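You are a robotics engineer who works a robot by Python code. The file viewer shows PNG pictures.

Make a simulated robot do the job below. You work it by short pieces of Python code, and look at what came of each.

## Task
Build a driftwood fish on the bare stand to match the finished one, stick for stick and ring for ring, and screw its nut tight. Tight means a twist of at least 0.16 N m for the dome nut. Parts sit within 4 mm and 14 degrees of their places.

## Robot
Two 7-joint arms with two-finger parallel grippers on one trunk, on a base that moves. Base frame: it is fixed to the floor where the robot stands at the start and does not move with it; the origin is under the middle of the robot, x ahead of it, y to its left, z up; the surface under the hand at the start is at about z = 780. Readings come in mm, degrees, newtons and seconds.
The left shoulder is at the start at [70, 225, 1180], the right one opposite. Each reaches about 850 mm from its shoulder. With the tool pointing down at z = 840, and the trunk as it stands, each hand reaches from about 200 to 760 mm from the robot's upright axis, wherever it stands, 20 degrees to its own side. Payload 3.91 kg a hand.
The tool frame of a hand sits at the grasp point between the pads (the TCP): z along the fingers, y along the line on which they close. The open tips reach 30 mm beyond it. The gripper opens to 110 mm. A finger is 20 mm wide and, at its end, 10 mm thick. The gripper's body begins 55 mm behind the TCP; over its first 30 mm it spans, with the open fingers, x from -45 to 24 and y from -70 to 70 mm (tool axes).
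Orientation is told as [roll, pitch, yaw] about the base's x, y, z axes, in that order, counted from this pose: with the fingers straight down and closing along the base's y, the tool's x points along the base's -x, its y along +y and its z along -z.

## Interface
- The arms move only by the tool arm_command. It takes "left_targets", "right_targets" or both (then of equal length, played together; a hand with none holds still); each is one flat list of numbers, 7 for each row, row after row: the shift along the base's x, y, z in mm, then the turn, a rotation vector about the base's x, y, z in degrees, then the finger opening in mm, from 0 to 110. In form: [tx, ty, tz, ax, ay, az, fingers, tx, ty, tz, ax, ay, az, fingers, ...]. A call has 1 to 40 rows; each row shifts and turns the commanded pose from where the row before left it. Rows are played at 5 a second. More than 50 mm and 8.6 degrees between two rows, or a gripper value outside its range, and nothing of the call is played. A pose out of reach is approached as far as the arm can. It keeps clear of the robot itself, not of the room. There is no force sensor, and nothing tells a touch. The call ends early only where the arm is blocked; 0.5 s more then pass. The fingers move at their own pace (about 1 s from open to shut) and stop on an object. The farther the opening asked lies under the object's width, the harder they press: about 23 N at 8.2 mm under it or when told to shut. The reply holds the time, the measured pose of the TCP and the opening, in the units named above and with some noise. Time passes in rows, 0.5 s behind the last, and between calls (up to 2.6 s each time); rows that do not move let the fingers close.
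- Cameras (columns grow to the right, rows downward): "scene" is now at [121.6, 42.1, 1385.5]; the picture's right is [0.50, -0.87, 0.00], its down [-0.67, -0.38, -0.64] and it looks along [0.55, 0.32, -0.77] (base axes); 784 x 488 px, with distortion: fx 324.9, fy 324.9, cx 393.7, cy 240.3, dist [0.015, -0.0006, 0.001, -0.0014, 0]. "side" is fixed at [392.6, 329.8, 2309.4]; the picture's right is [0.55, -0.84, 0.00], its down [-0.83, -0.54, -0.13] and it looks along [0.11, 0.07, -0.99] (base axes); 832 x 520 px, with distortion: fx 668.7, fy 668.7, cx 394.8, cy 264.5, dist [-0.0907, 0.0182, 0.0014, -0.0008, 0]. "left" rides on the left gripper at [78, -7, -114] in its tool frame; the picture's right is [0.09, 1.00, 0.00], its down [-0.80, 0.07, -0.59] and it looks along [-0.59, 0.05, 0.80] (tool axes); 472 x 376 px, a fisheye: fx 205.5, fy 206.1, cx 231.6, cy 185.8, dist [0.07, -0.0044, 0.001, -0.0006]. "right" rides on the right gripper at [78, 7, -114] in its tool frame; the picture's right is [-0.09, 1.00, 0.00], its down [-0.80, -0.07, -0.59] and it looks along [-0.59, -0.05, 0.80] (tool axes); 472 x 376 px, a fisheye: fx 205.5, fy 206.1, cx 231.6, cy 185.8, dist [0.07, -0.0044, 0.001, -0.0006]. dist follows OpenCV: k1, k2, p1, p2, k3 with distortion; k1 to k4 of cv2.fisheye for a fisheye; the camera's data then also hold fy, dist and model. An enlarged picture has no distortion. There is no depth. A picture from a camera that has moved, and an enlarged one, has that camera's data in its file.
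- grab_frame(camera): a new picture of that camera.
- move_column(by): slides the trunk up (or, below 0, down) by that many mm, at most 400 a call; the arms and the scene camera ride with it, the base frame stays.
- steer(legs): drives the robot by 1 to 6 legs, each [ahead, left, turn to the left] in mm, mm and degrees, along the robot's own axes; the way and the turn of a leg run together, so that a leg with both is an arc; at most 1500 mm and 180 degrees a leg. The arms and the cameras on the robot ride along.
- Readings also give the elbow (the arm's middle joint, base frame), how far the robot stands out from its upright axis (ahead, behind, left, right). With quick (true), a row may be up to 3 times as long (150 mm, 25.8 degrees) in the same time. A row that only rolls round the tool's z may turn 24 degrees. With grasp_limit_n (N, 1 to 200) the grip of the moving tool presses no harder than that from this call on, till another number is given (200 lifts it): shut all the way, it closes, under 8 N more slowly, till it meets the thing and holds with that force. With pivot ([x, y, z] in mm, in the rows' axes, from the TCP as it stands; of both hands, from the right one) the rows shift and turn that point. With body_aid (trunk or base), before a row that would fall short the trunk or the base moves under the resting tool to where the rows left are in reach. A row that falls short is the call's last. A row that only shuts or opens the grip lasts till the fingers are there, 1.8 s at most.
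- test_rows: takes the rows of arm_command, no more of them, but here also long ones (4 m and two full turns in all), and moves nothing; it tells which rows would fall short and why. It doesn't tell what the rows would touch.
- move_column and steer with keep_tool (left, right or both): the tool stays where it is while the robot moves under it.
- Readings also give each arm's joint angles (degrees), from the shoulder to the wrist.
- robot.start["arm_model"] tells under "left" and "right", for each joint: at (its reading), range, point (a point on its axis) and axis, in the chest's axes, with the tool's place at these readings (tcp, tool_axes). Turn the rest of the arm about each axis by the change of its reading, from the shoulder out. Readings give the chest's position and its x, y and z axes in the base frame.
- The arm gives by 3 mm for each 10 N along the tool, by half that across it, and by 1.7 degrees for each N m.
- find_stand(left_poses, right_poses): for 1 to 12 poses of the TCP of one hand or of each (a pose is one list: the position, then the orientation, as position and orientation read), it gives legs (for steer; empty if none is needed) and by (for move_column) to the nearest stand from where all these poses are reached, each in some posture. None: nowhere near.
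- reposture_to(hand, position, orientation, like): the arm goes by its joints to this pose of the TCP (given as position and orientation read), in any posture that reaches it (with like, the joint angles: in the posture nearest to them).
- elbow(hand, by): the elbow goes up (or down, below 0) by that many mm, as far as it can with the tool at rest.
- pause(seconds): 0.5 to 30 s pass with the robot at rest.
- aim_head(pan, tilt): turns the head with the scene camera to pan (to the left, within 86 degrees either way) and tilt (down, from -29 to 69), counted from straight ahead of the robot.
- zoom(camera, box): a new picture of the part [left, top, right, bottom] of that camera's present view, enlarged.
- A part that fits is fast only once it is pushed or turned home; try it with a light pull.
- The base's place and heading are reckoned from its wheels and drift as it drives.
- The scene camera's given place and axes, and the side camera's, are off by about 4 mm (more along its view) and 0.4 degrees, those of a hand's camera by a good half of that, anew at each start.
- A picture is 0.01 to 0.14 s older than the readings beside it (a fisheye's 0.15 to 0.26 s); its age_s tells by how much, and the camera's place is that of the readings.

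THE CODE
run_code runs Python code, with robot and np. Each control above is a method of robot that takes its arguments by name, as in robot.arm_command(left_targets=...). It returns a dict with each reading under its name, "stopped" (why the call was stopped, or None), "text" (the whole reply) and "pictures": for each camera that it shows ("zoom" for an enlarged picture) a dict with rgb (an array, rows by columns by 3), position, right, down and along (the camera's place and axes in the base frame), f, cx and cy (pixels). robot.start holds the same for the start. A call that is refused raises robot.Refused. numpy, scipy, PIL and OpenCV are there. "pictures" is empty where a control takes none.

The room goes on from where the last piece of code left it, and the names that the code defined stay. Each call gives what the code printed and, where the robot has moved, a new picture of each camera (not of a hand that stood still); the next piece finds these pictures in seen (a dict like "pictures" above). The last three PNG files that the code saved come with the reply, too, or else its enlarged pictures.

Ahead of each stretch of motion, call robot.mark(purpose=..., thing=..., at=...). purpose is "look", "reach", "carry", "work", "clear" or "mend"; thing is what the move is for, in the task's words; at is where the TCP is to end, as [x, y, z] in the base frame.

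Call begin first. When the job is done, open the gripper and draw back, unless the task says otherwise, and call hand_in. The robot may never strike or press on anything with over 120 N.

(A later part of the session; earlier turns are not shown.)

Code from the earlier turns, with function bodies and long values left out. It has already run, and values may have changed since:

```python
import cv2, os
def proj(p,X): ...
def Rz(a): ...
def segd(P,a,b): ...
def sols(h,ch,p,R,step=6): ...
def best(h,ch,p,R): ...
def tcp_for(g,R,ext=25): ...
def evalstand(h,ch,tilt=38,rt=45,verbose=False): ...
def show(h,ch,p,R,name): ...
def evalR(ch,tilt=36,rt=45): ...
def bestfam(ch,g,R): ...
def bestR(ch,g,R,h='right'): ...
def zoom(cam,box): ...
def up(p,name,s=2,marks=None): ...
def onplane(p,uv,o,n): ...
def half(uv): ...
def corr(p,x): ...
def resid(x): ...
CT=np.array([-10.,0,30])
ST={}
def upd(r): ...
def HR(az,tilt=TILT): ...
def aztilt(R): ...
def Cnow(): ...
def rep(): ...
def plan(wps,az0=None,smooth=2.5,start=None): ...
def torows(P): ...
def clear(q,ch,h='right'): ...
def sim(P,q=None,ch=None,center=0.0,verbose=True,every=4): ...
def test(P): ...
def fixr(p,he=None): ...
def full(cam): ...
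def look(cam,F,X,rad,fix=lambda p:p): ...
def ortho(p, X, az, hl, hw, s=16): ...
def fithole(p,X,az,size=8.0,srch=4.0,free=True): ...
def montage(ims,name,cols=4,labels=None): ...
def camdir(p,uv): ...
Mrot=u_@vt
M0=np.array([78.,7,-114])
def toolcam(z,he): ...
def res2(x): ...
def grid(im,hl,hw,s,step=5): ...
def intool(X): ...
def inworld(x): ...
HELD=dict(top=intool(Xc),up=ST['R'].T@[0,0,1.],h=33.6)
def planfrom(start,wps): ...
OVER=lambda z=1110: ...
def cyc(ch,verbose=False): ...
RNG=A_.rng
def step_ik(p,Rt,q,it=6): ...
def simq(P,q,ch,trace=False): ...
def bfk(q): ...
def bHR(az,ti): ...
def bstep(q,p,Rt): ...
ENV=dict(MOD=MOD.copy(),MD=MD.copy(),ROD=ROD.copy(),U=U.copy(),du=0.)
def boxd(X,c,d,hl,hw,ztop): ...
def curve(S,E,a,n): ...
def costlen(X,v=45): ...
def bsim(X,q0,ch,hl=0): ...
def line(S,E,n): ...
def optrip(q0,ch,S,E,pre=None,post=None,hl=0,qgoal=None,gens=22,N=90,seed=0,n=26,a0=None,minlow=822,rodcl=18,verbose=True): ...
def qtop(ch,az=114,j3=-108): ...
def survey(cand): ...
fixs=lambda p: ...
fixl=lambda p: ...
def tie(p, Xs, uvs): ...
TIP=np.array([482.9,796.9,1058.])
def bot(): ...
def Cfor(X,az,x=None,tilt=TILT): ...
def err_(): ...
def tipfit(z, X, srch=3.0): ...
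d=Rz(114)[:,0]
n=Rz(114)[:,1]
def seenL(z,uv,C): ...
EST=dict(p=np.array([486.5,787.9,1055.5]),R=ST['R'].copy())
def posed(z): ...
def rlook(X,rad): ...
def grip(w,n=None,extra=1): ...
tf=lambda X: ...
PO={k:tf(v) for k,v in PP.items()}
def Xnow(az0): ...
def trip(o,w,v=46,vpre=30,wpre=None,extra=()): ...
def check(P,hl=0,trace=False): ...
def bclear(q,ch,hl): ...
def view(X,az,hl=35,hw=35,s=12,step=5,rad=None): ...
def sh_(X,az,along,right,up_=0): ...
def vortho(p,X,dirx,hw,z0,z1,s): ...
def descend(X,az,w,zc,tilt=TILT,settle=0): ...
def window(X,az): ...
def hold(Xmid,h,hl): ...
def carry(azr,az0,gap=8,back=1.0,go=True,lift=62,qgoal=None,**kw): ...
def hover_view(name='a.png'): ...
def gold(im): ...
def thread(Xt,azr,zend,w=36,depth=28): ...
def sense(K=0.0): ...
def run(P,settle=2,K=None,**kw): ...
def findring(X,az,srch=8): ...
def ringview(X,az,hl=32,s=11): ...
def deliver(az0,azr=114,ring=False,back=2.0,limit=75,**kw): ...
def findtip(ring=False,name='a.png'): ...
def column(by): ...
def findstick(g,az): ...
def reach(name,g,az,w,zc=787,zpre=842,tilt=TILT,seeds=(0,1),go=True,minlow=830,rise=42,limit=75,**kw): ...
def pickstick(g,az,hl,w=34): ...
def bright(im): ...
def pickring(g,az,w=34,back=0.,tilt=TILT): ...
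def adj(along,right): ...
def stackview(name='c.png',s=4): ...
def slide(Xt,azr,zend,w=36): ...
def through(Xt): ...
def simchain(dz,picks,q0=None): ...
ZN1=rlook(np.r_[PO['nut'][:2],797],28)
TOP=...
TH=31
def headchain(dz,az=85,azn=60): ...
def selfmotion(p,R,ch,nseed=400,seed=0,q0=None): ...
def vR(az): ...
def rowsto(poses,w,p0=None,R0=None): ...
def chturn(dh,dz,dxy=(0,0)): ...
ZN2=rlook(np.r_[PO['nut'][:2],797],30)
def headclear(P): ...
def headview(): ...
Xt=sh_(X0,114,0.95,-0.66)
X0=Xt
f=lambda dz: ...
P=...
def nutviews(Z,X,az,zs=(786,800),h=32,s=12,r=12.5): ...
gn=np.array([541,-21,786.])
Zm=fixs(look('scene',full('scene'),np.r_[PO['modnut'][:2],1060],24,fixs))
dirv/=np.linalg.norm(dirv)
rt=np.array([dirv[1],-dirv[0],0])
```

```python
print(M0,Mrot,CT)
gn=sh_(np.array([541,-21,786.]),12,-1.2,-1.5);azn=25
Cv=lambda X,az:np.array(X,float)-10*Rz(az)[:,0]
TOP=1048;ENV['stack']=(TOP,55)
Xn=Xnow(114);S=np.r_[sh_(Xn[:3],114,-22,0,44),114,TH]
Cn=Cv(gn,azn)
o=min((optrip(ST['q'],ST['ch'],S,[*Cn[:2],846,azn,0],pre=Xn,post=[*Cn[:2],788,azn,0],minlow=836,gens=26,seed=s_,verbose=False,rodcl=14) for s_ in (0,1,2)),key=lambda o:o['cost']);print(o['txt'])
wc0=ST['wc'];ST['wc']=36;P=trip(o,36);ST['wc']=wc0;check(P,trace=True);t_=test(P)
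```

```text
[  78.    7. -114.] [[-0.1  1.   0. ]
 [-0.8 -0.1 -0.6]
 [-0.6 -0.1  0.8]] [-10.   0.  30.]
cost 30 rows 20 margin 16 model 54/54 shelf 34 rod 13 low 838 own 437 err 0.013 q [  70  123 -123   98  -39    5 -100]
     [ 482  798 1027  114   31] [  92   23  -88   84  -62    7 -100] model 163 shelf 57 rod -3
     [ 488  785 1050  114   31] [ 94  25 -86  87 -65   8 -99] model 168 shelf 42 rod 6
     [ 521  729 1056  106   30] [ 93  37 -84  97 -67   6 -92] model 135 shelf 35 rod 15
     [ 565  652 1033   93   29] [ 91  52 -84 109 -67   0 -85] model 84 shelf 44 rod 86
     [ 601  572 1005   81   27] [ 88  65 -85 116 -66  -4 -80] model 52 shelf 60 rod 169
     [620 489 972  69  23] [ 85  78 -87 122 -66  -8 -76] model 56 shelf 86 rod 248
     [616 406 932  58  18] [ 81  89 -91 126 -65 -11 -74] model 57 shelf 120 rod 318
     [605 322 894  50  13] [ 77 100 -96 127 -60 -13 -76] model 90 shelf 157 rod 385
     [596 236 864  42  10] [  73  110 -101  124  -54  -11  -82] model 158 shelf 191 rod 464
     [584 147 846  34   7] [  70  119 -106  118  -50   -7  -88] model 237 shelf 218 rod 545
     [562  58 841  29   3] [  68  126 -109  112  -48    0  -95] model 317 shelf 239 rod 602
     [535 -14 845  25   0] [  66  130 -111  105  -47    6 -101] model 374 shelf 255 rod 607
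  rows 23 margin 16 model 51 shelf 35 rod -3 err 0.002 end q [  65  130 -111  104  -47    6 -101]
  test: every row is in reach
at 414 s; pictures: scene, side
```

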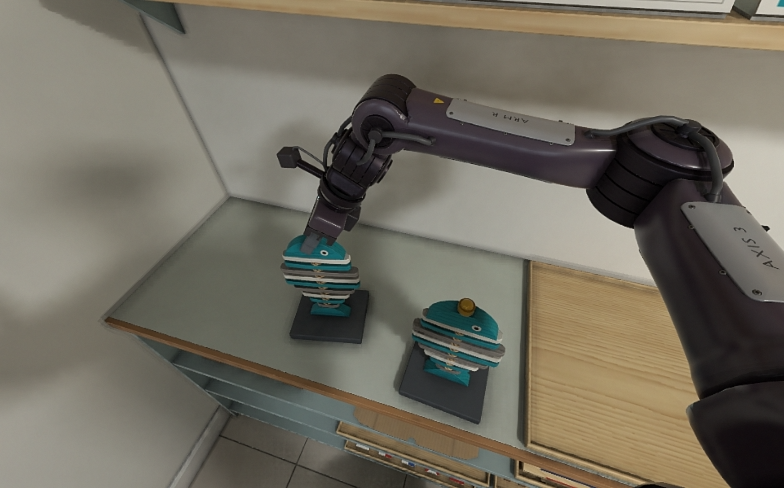

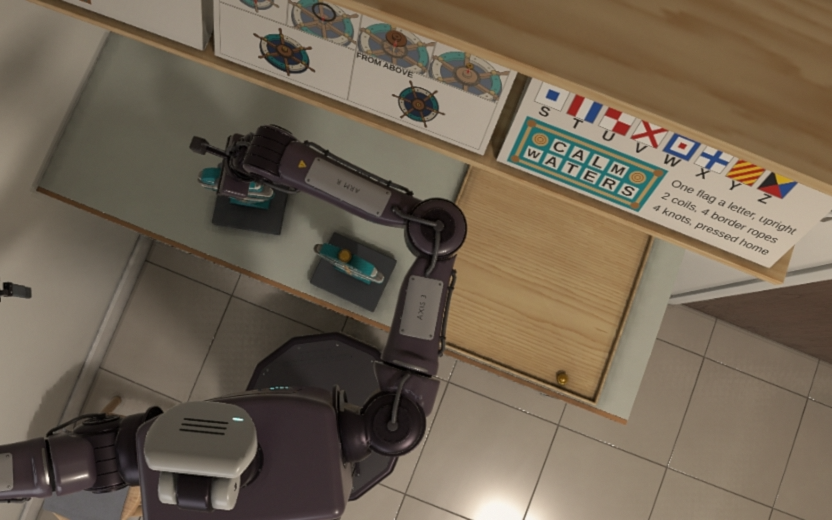

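```python
robot.mark(purpose='clear',thing='fish head',at=list(ST['p']))
grip(36,extra=0)
robot.mark(purpose='reach',thing='dome nut',at=list(np.r_[gn[:2],818.5]))
P=trip(o,36);check(P);run(P,settle=2,K=0.75);HELD['name']='dome nut'
Z=rlook(np.r_[gn[:2],795],26)
montage(nutviews(Z,gn,azn,zs=(786,797),h=24,s=16,r=12.2),'a.png')
stackview('c.png',3.5)
```

```text
t 414.9 C [ 482.3  797.5 1026.5] az 114.1 tilt 31.0 roll 0.0 w 35.8 q [ 92  24 -87  86 -63   7 -99] E [ 575  375 1269] chz 1261.1 stop None
   residual [-0.4 -0.5 -0.7]
  rows 23 margin 16 model 51 shelf 35 rod -3 err 0.002 end q [  65  130 -111  104  -47    6 -101]
t 420.7 C [530.5 -24.3 847. ] az 25.2 tilt -0.2 roll -0.0 w 35.8 q [  66  130 -111  104  -48    6 -102] E [ 322  -23 1328] chz 1262.8 stop None
   residual [ 0.2 -0.4  1.3] [-0.1  0.2  0.2] reading-cam [ 0.9 -1.1 -0.3]
at 421 s; pictures: scene, right, side, a.png, c.png
```

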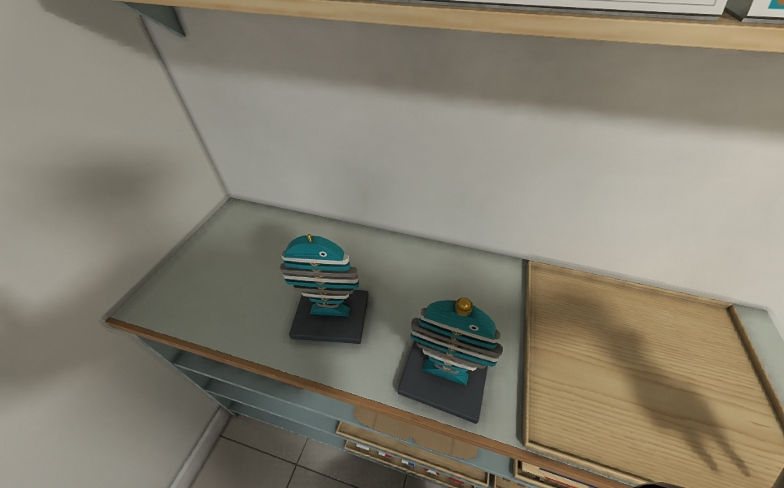

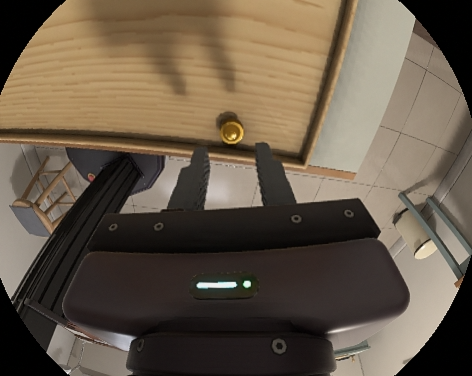

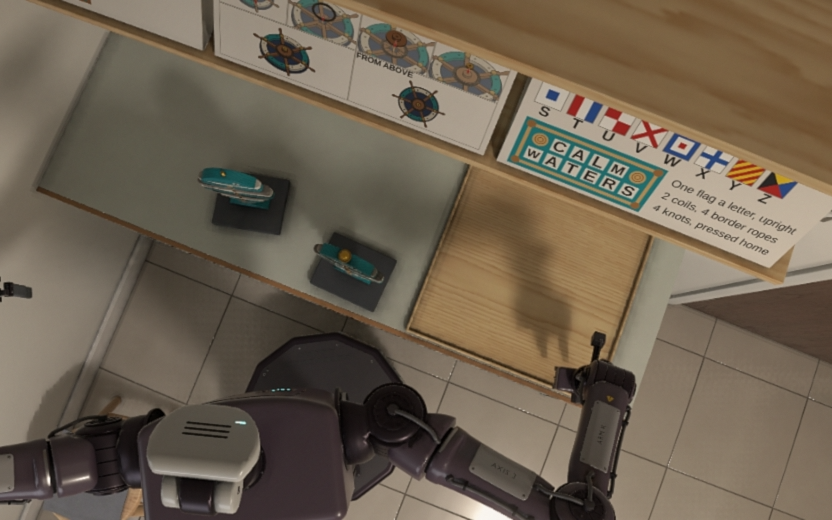

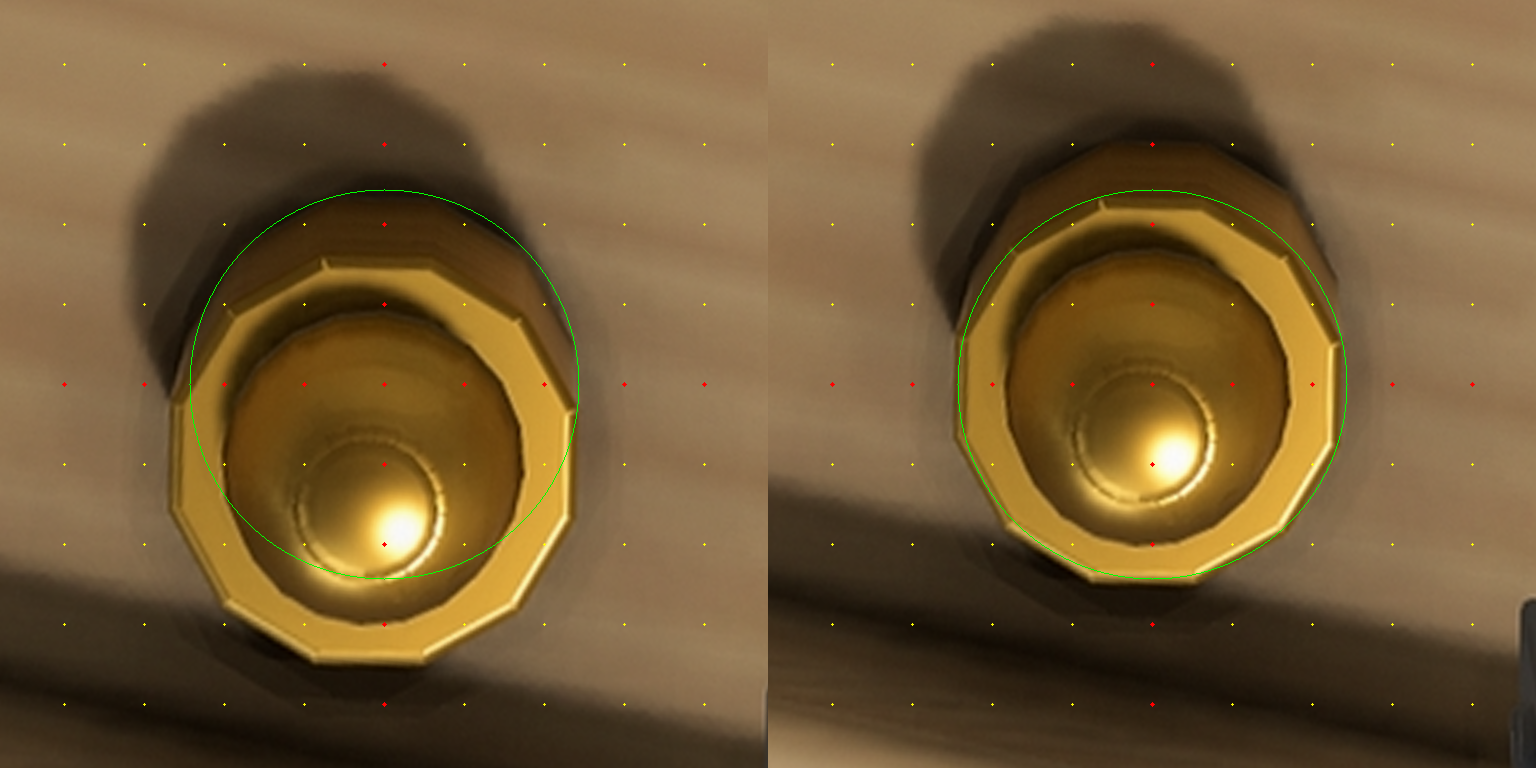

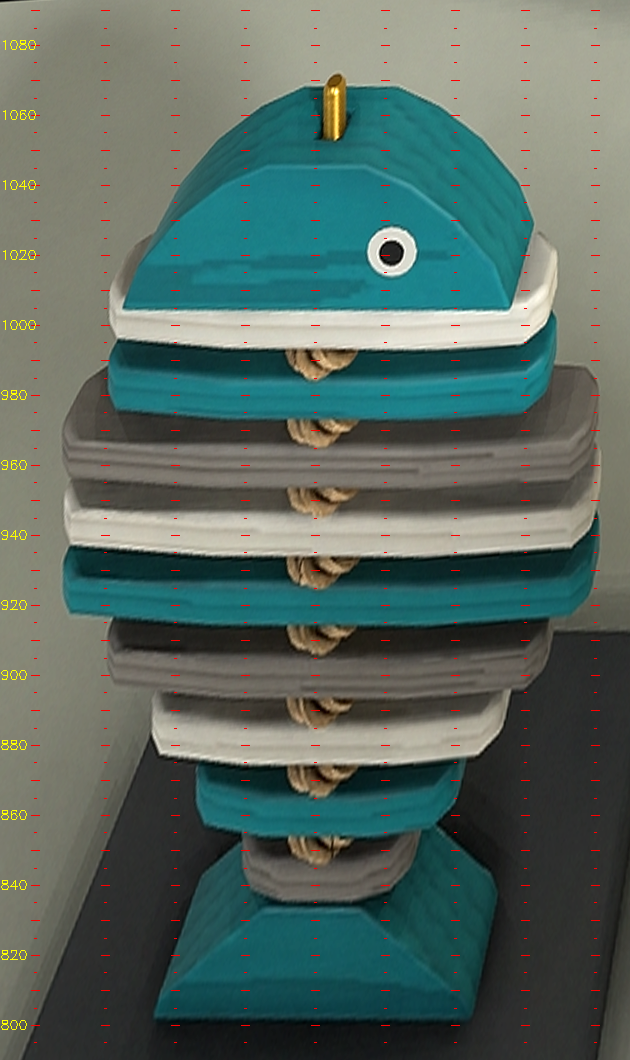

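```python
Zm=fixs(look('scene',full('scene'),np.r_[ENV['MOD'][:2],925],135,fixs));Zo=fixs(look('scene',full('scene'),np.r_[TIP[:2],925],135,fixs))
md=np.array(ENV['MD']);print(ENV['MOD'],md,d,n)
nm=np.array([md[1],-md[0],0]);nm*=np.sign(nm@(Zm['position']-np.r_[ENV['MOD'][:2],0]));md=md*np.sign(md@-d)
montage([vortho(Zo,TIP+11*n,-d,90,790,1090,3.6),vortho(Zm,np.r_[ENV['MOD'][:2],0]+11*nm,md,90,790,1090,3.6)],'c.png')
ZS0=fixs(look('scene',full('scene'),np.r_[TIP[:2],1053],14,fixs));ZB0=fixs(look('scene',full('scene'),np.r_[TIP[:2],802],110,fixs))
gn2=sh_(gn,azn,-0.25,-0.45);azn=23.4;Cn=Cv(gn2,azn)
P=plan([(np.r_[Cn[:2],815],azn,0,36,20),(np.r_[Cn[:2],796],azn,0,36,12),(np.r_[Cn[:2],788.5],azn,0,36,6)],az0=azn,smooth=2);check(P);run(P,settle=0)
grip(0,15,extra=1)
Xc=np.r_[ST['p'][:2],786];Z=rlook(np.r_[Xc[:2],795],20);montage(nutviews(Z,Xc,aztilt(ST['R'])[0],zs=(786,798),h=19,s=20,r=12.0),'a.png');print(ST['p'])
```

```text
[480.  507.6   0. ] [-0.2  1.   0. ] [-0.4  0.9  0. ] [-0.9 -0.4  0. ]
  rows 7 margin 16 model 368 shelf 256 rod 605 err 0.001 end q [  72  124 -124   98  -40    4 -100]
t 422.3 C [529.8 -23.5 788.3] az 23.4 tilt 0.0 roll -0.0 w 35.8 q [  71  124 -123   98  -40    5 -100] E [ 348  -24 1298] chz 1259.6 stop None
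   residual [-0.8 -0.4 -1. ] [ 0.2 -0.  -0.1] reading-cam [ 3.2 -0.1 -0.9]
t 423.7 C [529.9 -23.5 788.1] az 23.4 tilt 0.0 roll -0.0 w 22.7 q [  71  124 -123   98  -40    5 -100] E [ 348  -24 1302] chz 1259.6 stop None
   residual [ 1.1  0.2 -1.6]
[539.1 -19.5 818.1]
at 424 s; pictures: scene, right, side, c.png, a.png
```

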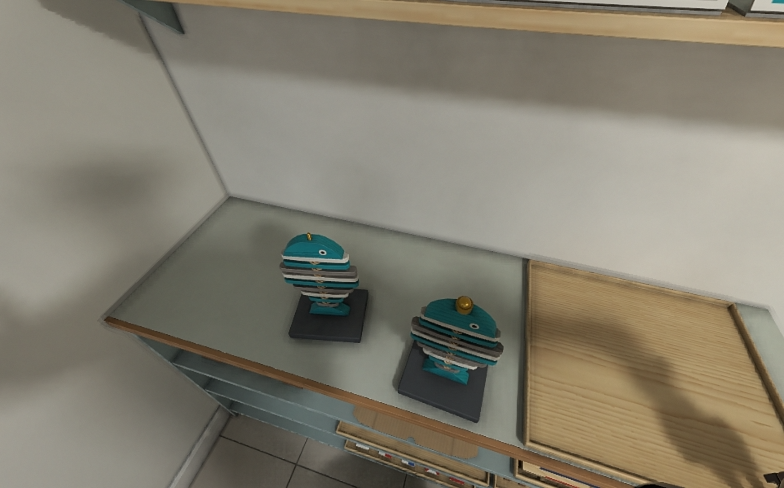

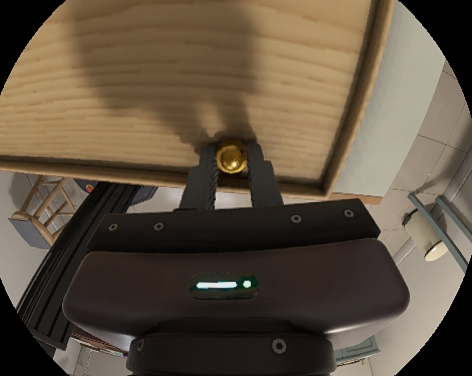

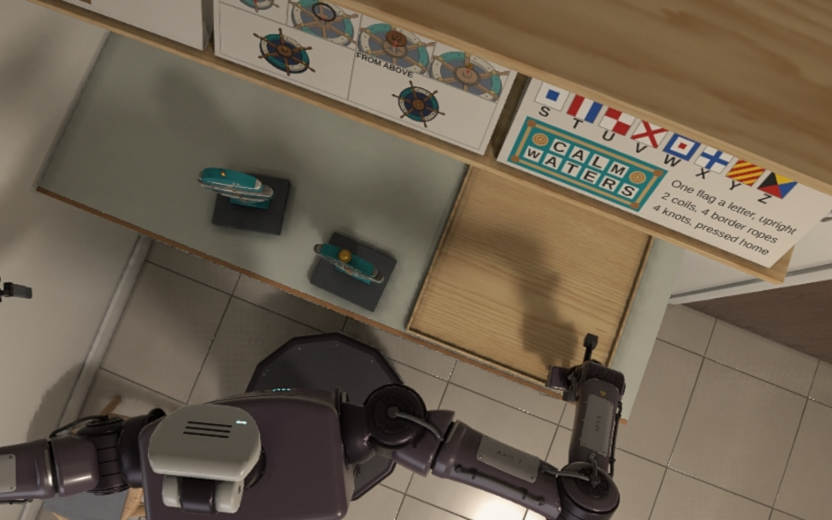

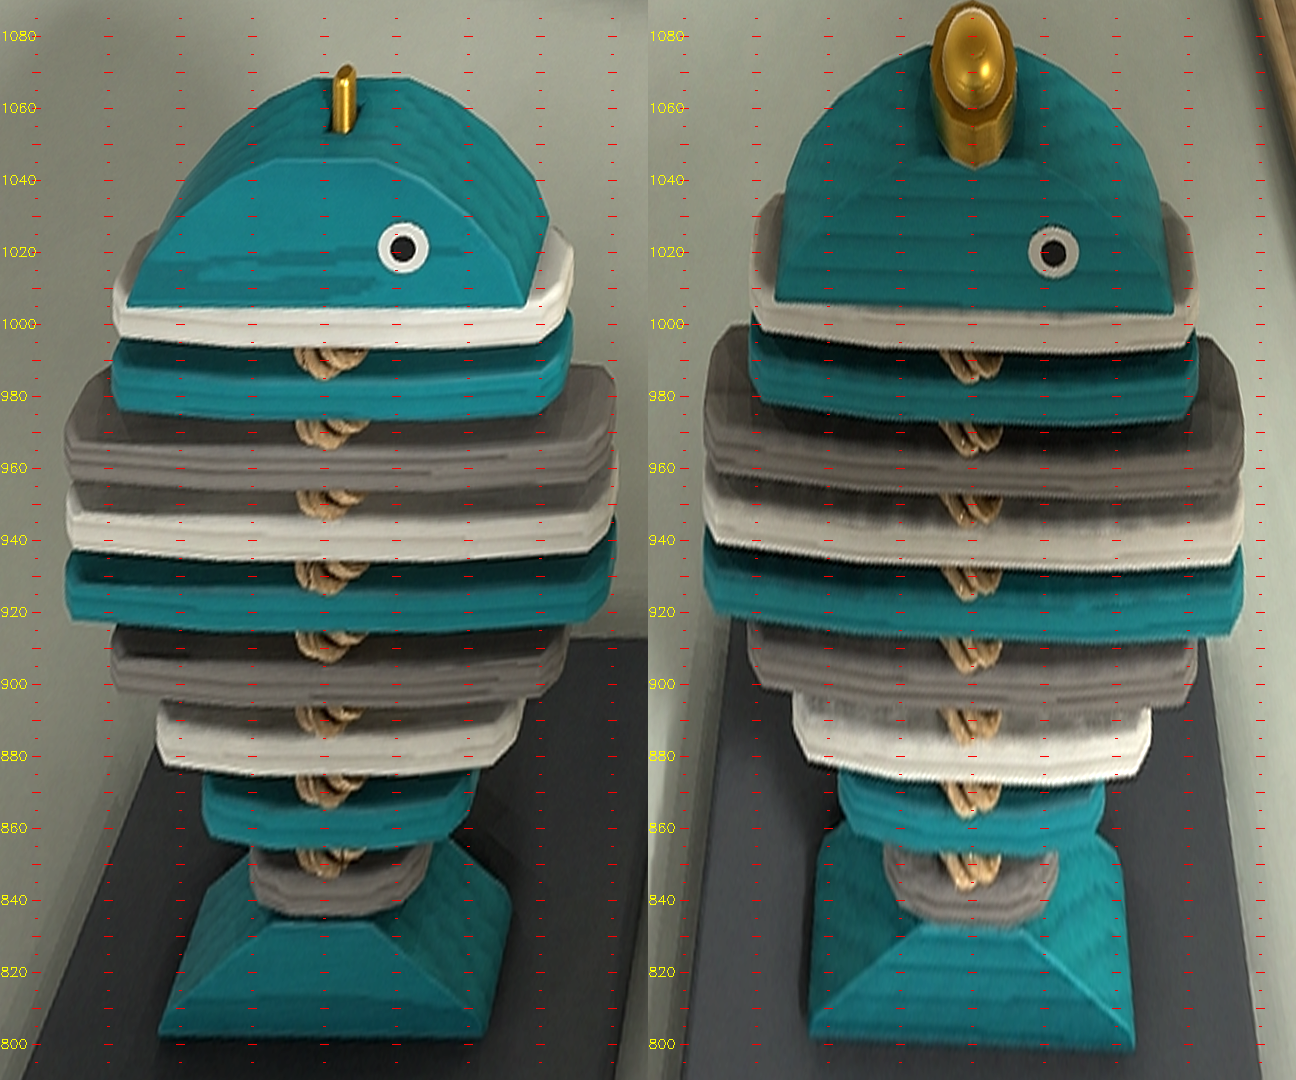

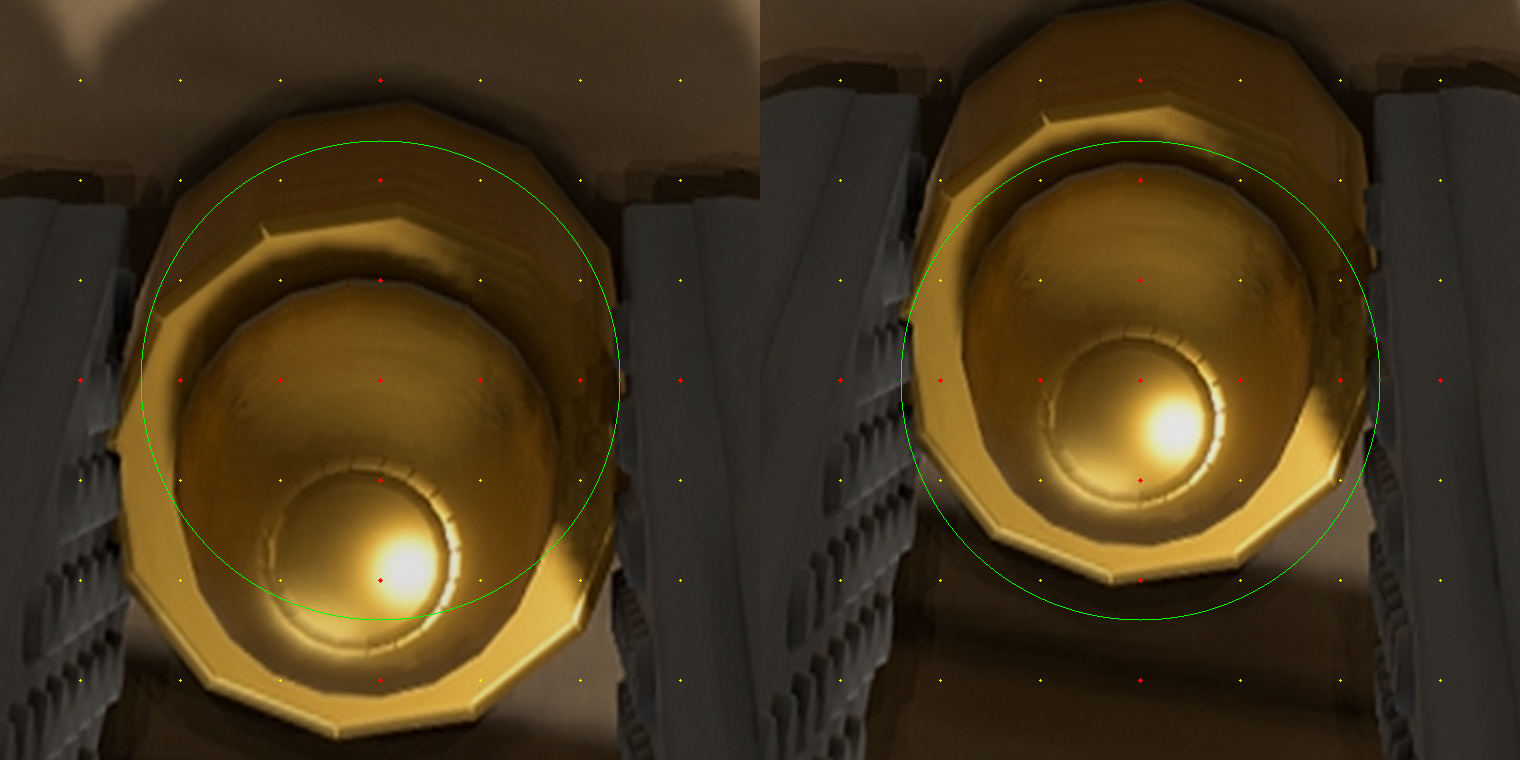

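```python
hold(sh_(np.r_[ST['p'][:2],792],23.4,1.7,0),12,0);print(HELD, bot())
bstep0=bstep
def bstepL(q,p,Rt):
    pp,RR_,pts,axs=bfk(q);D=Rt@RR_.transpose(0,2,1)
    e=np.c_[(p-pp)/300,(D[:,2,1]-D[:,1,2])/2,(D[:,0,2]-D[:,2,0])/2,(D[:,1,0]-D[:,0,1])/2]
    J=np.concatenate([np.cross(axs,pp[:,None]-pts)/300,axs],2).transpose(0,2,1)
    Ji=J.transpose(0,2,1)@np.linalg.inv(J@J.transpose(0,2,1)+2e-4*np.eye(6))
    push=np.radians(np.maximum(RNG[:,0]+18-q,0)-np.maximum(q-RNG[:,1]+18,0))*0.8
    dq=(Ji@e[...,None])[...,0]+push-(Ji@(J@push[...,None]))[...,0]
    dq*=np.minimum(1,0.3/(np.abs(dq).max(1)+1e-9))[:,None]
    return q+np.degrees(dq),np.linalg.norm(e,axis=1)
bstep=bstepL
X0=np.array([483.2,797.0,1058.]);azr=165
ENV['stack']=(1047,55);Xn=Xnow(23.4);H=Cfor(X0+[0,0,33],azr,tilt=0)
o=min((optrip(ST['q'],ST['ch'],Xn+[0,0,62,0,0],np.r_[H+[0,0,3],azr,0],pre=Xn,post=np.r_[H[:2],1049,azr,0],minlow=836,gens=26,seed=s_,rodcl=20,verbose=False) for s_ in (0,1,2)),key=lambda o:o['cost']);print(o['txt'])
P=trip(o,0,vpre=26,extra=[(H,azr,0,0,6)]);check(P,trace=True);t_=test(P)
bstep=bstep0;check(P);bstep=bstepL
```

```text
{'top': array([ 1.7,  0. , 20.1]), 'up': array([ 0., -0., -1.]), 'h': 12, 'hl': 0, 'name': 'dome nut'} [ 1.7  0.  32.1]
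cost 42 rows 21 margin 8 model 55/55 shelf 40 rod 19 low 840 own 303 err 0.018 q [ 118  -13 -129   57  -66   47 -144]
     [530 -23 788  23   0] [  71  124 -123   99  -40    4  -99] model 367 shelf 300 rod 605
     [530 -23 811  23   0] [  69  127 -118  101  -44    4  -99] model 372 shelf 283 rod 608
     [538   0 846  26   1] [  66  130 -109  108  -49    4  -99] model 369 shelf 251 rod 611
     [565  79 844  35   2] [  67  123 -106  114  -51   -2  -96] model 296 shelf 228 rod 604
     [589 166 843  46   4] [  68  113 -102  118  -54   -7  -94] model 220 shelf 207 rod 518
     [606 254 848  58   5] [ 70 100 -98 118 -59  -9 -93] model 148 shelf 187 rod 426
     [615 342 860  72   6] [ 73  86 -94 115 -65 -10 -95] model 84 shelf 164 rod 334
     [620 429 878  87   7] [ 79  70 -94 109 -71  -7 -99] model 54 shelf 139 rod 244
     [625 515 905 102   6] [  90   54 -101   99  -73    0 -107] model 70 shelf 95 rod 162
     [616 593 945 117   5] [ 102   37 -111   89  -71   12 -114] model 78 shelf 53 rod 98
     [586 661 993 132   3] [ 111   21 -119   82  -69   24 -121] model 96 shelf 42 rod 87
     [ 546  723 1040  147    2] [ 118    5 -124   73  -67   37 -130] model 132 shelf 55 rod 20
     [ 505  779 1084  161    0] [ 123  -10 -129   60  -67   50 -141] model 188 shelf 52 rod 27
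     [ 494  794 1093  165    0] [ 123  -15 -131   55  -67   54 -145] model 205 shelf 56 rod 35
  rows 26 margin 8 model 54 shelf 41 rod 15 err 0.003 end q [ 123  -15 -131   55  -67   54 -145]
  test: every row is in reach
  rows 26 margin -13 model 54 shelf 16 rod 15 err 0.003 end q [ 107  -15  -99   33  -97   20 -168]
at 424 s; pictures: scene, side
```

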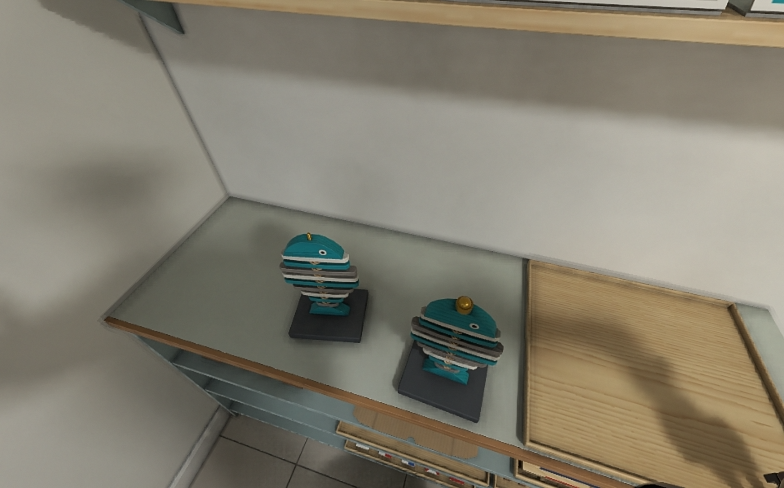

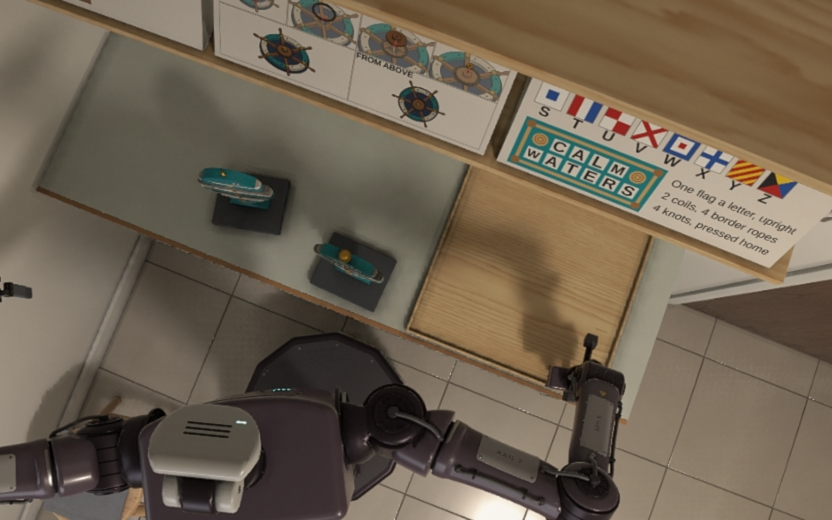

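```python
res={}
for dz in (90,140):
    ch=(ST['ch'][0]+np.array([0,0,dz]),ST['ch'][1]);Xn=Xnow(23.4)+[0,0,dz,0,0]
    for k,a0 in enumerate((np.array([[30,0,110,0,25],[0,0,0,0,0],[0,0,0,0,0.]]),np.array([[100,20,30,0,20],[0,0,0,0,0],[0,0,0,0,0.]]))):
        o=optrip(ST['q'],ch,Xn,np.r_[H+[0,0,3],azr,0],pre=None,post=np.r_[H[:2],1049,azr,0],minlow=850,gens=24,seed=0,rodcl=30,a0=a0,verbose=False);print(dz,k,o['txt']);res[dz,k]=o
        for b in (bstepL,bstep0):
            bstep=b;Q,err,(m,sh,rd,low,own)=bsim(o['X'][None],ST['q'],ch,0);print('     model %d shelf %d'%(m.min(),sh.min()))
        bstep=bstepL
        print('     ',[x.round().astype(int).tolist() for x in o['X'][3:26:4]])
```

```text
90 0 cost 40 rows 23 margin 10 model 54/54 shelf 38 rod 35 low 871 own 334 err 0.019 q [ 105  -12 -125   54  -66   34 -145]
     model 54 shelf 38
     model 54 shelf 37
      [[562, 105, 875, 36, 5], [596, 265, 931, 57, 12], [600, 407, 1036, 80, 17], [561, 533, 1101, 103, 20], [511, 645, 1103, 126, 18], [493, 746, 1095, 152, 7]]
90 1 cost 41 rows 24 margin 10 model 52/52 shelf 37 rod 36 low 873 own 334 err 0.023 q [ 105  -12 -125   54  -66   34 -145]
     model 52 shelf 37
     model 52 shelf 37
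      [[564, 101, 875, 24, 8], [604, 258, 902, 36, 14], [616, 394, 965, 58, 15], [589, 508, 1031, 79, 17], [541, 615, 1073, 103, 16], [506, 732, 1091, 141, 7]]
140 0 cost 39 rows 21 margin 10 model 53/53 shelf 38 rod 36 low 923 own 343 err 0.011 q [  98  -13 -124   50  -66   29 -148]
     model 53 shelf 38
     model 53 shelf 37
      [[552, 102, 928, 36, 3], [579, 257, 976, 56, 8], [584, 400, 1061, 82, 12], [548, 543, 1112, 108, 14], [503, 671, 1110, 133, 12], [489, 760, 1098, 155, 5]]
140 1 cost 39 rows 21 margin 10 model 53/53 shelf 38 rod 42 low 926 own 342 err 0.013 q [  98  -13 -125   50  -66   29 -148]
     model 53 shelf 38
     model 53 shelf 37
      [[555, 97, 933, 34, 6], [587, 237, 972, 51, 11], [595, 366, 1044, 74, 13], [560, 511, 1105, 102, 14], [510, 653, 1123, 129, 12], [492, 756, 1109, 153, 5]]
at 424 s; pictures: none, as the robot has not moved
```

```python
robot.mark(purpose='carry',thing='dome nut onto the rod',at=list(np.r_[X0[:2],1058+32]))
column(140)
if 21<ST['w']<25:
    Xn=Xnow(23.4)
    o=optrip(ST['q'],ST['ch'],Xn,np.r_[H+[0,0,3],azr,0],pre=None,post=np.r_[H[:2],1049,azr,0],minlow=880,gens=20,seed=0,rodcl=34,a0=res[140,1]['a'],verbose=False);print(o['txt'])
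    P=trip(o,0,extra=[(H,azr,0,0,6)]);check(P);t_=test(P)
    if t_.startswith('every') and o['cost']<50:
        run(P,settle=2);err_()
        az=aztilt(ST['R'])[0];nb=inworld(bot());Z=rlook(X0+[0,0,15],24)
        A=nutviews(Z,nb,az,zs=(nb[2],nb[2]+12),h=19,s=13,r=12.0);B=grid(bright(ortho(Z,X0,az,10,10,25)),10,10,25,1);cv2.circle(B,(250,250),int(1.9*25),(0,255,0),1)
        montage(A+[B],'a.png')
        Zs=fixs(look('scene',full('scene'),X0+[0,0,18],40,fixs));up(Zs,'b.png',1)
```

```text
t 426.0 C [529.9 -23.7 928. ] az 23.3 tilt -0.0 roll -0.1 w 22.7 q [  72  124 -124   98  -40    4 -100] E [ 349  -24 1438] chz 1401.0 stop None
   residual [-0.2 -0.4 -1.9] None
cost 39 rows 21 margin 10 model 53/53 shelf 37 rod 38 low 918 own 344 err 0.011 q [  98  -13 -124   50  -66   28 -148]
  rows 24 margin 11 model 51 shelf 38 rod 35 err 0.004 end q [ 104  -12 -124   54  -67   33 -146]
  test: every row is in reach
t 432.0 C [ 494.7  793.4 1093.9] az 165.1 tilt 0.1 roll 0.1 w 22.7 q [ 103   -8 -120   57  -69   28 -147] E [ 472  504 1460] chz 1404.5 stop None
   residual [ 0.5 -1.   1.2] [0.2 0.2 0.2] reading-cam [ 0.2 -1.1 -0.9]
   hole bottom - tip: along -0.61 left 0.29 up 33.75  lean [0.1, -0.1]
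at 432 s; pictures: scene, right, left, side, a.png, b.png
```

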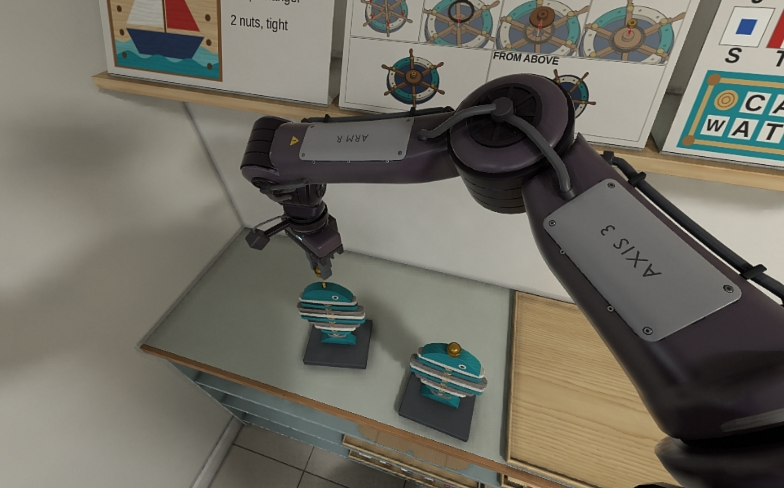

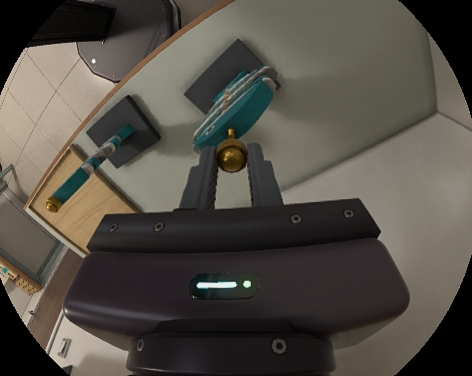

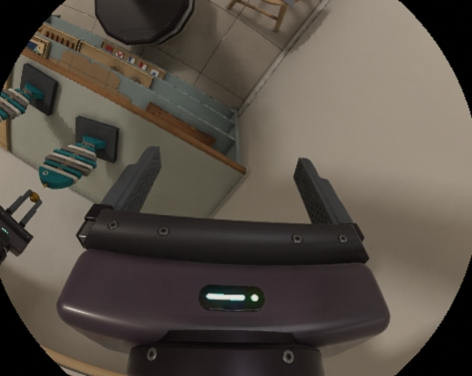

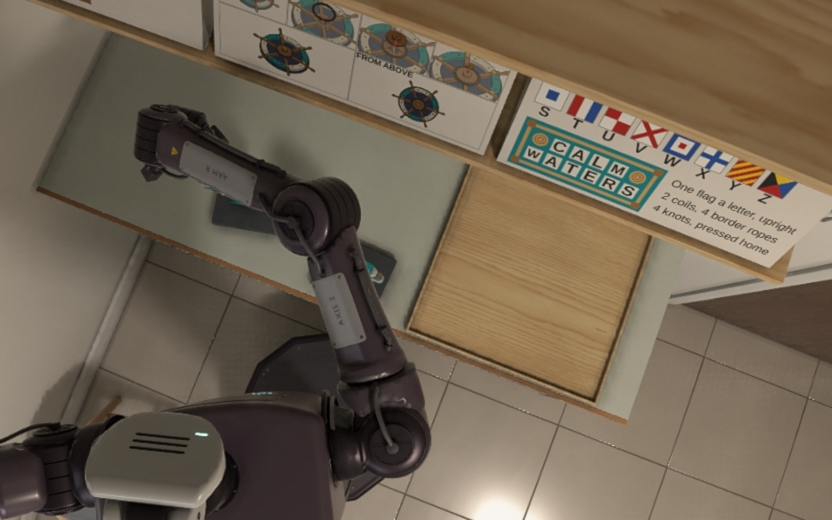

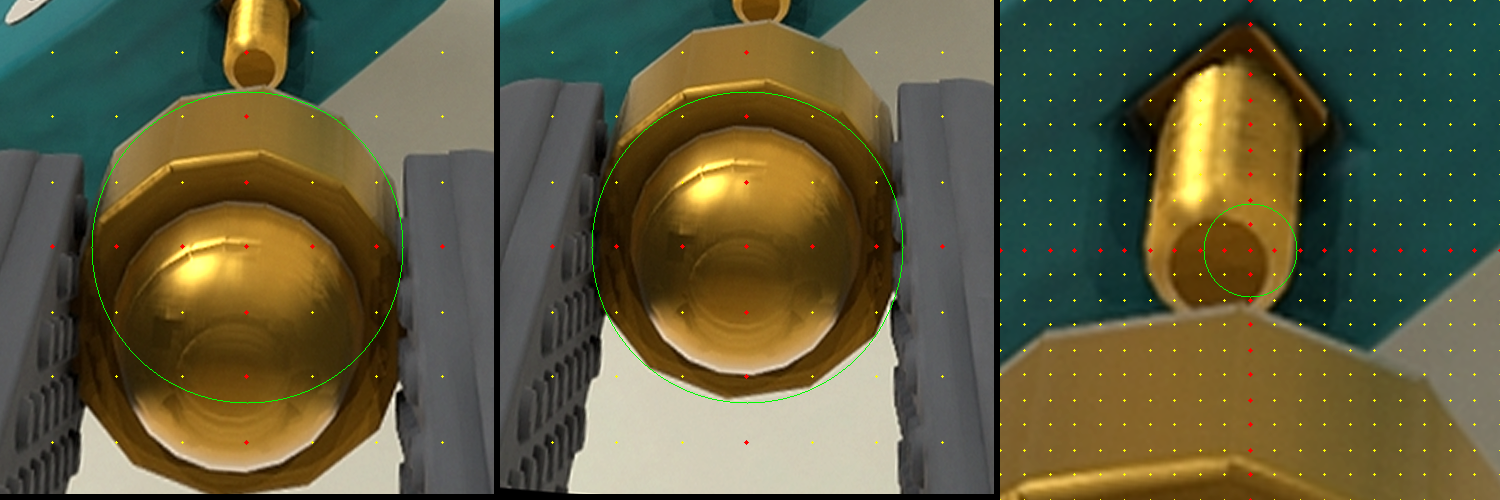

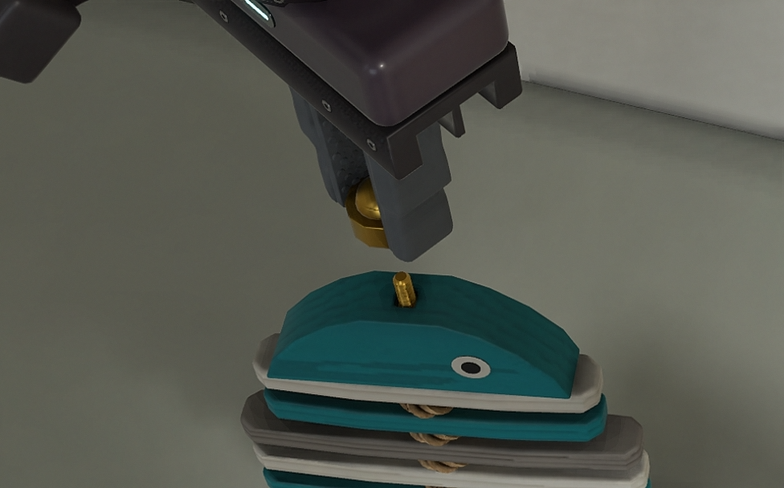

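```python
def sideview(Z,X,hw,z0,z1,s):
    dv=np.r_[X[:2]-Z['position'][:2],0];L=np.linalg.norm(dv);dv/=L;rt=np.array([dv[1],-dv[0],0])
    a=(np.arange(int(2*hw*s))+.5)/s-hw;b=z1-(np.arange(int((z1-z0)*s))+.5)/s
    G=np.r_[X[:2],0]+a[None,:,None]*rt+b[:,None,None]*np.array([0,0,1.])
    uv=proj(Z,G.reshape(-1,3)).reshape(len(b),len(a),2).astype(np.float32);im=bright(cv2.remap(Z['rgb'],uv[...,0],uv[...,1],cv2.INTER_CUBIC)).copy()
    for z in range(int(np.ceil(z0/2)*2),int(z1),2):
        y=int(round((z1-z)*s-.5))
        for x in np.arange(-(hw//2)*2,hw,2):cv2.circle(im,(int(round((x+hw)*s-.5)),y),1 if x==0 else 0,(255,0,0) if x==0 or z%10==0 else (255,255,0),-1)
        if z%10==0:cv2.putText(im,str(z),(0,y+4),0,0.45,(255,255,0),1)
    print('view az %.0f, picture right az %.0f, slope %.2f dist %.0f'%(np.degrees(np.arctan2(dv[1],dv[0])),np.degrees(np.arctan2(rt[1],rt[0])),(Z['position'][2]-X[2])/L,L))
    return im
FL=full('left');print(FL['position'],proj(fixl(FL),X0))
ZL=fixl(look('left',FL,X0+[0,0,20],30,fixl))
montage([sideview(Zs,X0,24,1035,1125,12),sideview(ZL,X0,24,1035,1125,12)],'a.png');up(ZL,'b.png',1)
```

```text
[  -4.4  953.  1367. ] [[ 43.3 188.4]]
view az 49, picture right az -41, slope 1.31 dist 422
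view az -18, picture right az -108, slope 0.60 dist 513
at 432 s; pictures: a.png, b.png
```

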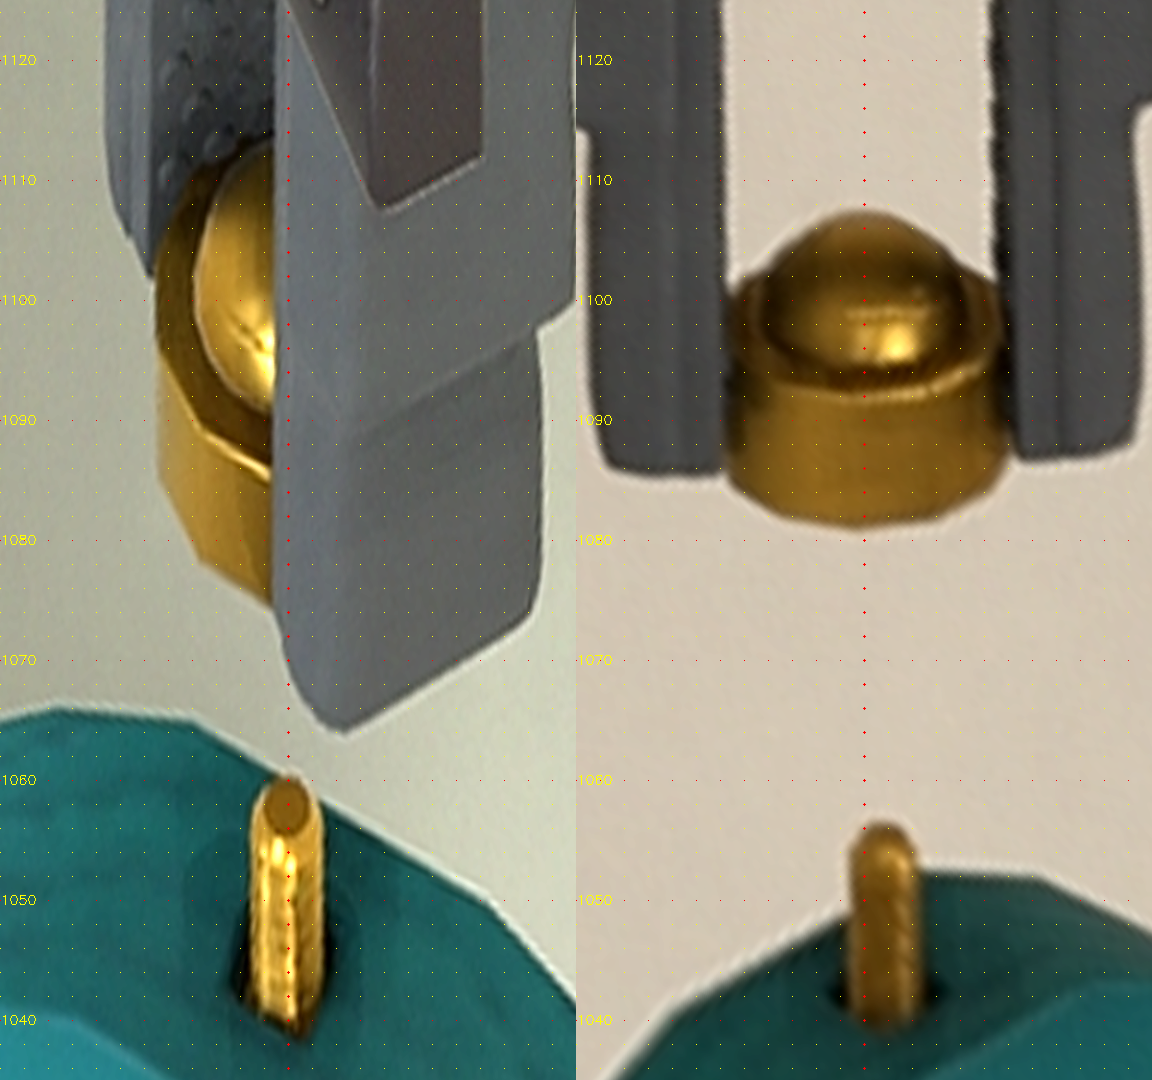

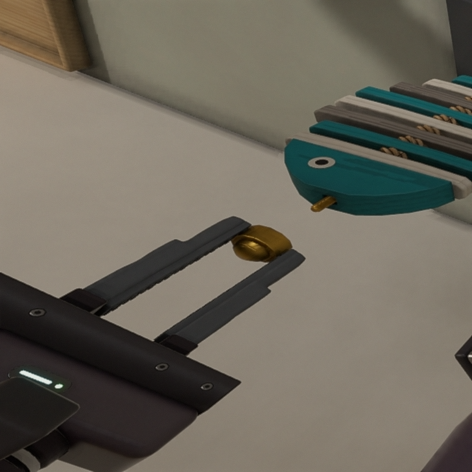

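```python
def mv(rows,K=0.0,**kw):
    """rows: list of (dxyz, turn about base z in degrees, opening); keeps the estimate"""
    flat=[]
    for dp,da,w in rows:flat+=[*[round(float(x),4) for x in dp],0,0,round(float(da),4),float(w)]
    r=upd(robot.arm_command(right_targets=flat,**kw));bad=bool(r['stopped']) or 'short' in r['text']
    if bad:print(r['text'])
    ST['wc']=rows[-1][2];EST['p']=EST['p']+np.sum([x[0] for x in rows],0);EST['R']=Rz(sum(x[1] for x in rows))@EST['R']
    sense(1.0 if bad else K);rep();print('   residual',ST['res'],ST['rres'])
    if bad:raise RuntimeError('stopped')
    return r
def nutcheck(name='a.png',z0=1030,z1=1090,s=16):
    Zs=fixs(look('scene',full('scene'),X0+[0,0,2],30,fixs));ZL=fixl(look('left',full('left'),X0+[0,0,2],25,fixl))
    montage([sideview(Zs,X0,24,z0,z1,s),sideview(ZL,X0,24,z0,z1,s)],name);return Zs,ZL
HELD['top']=np.array([1.5,0,21.0])
dv=sh_(np.zeros(3),165,1.5,-0.7,0)
mv([(dv*f+[0,0,-h],0,0) for f,h in((.25,4),(.4,9),(.35,9),(0,4),(0,1),(0,0))])
Zs,ZL=nutcheck()
```

```text
t 433.6 C [ 493.1  793.1 1066.9] az 165.1 tilt 0.1 roll 0.1 w 22.7 q [ 100   -9 -121   56  -67   26 -147] E [ 470  504 1445] chz 1404.5 stop None
   residual [ 1.   1.2 -0.8] [ 0.1  0.  -0. ]
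view az 49, picture right az -41, slope 1.31 dist 422
view az -18, picture right az -108, slope 0.60 dist 513
at 434 s; pictures: scene, right, side, a.png
```

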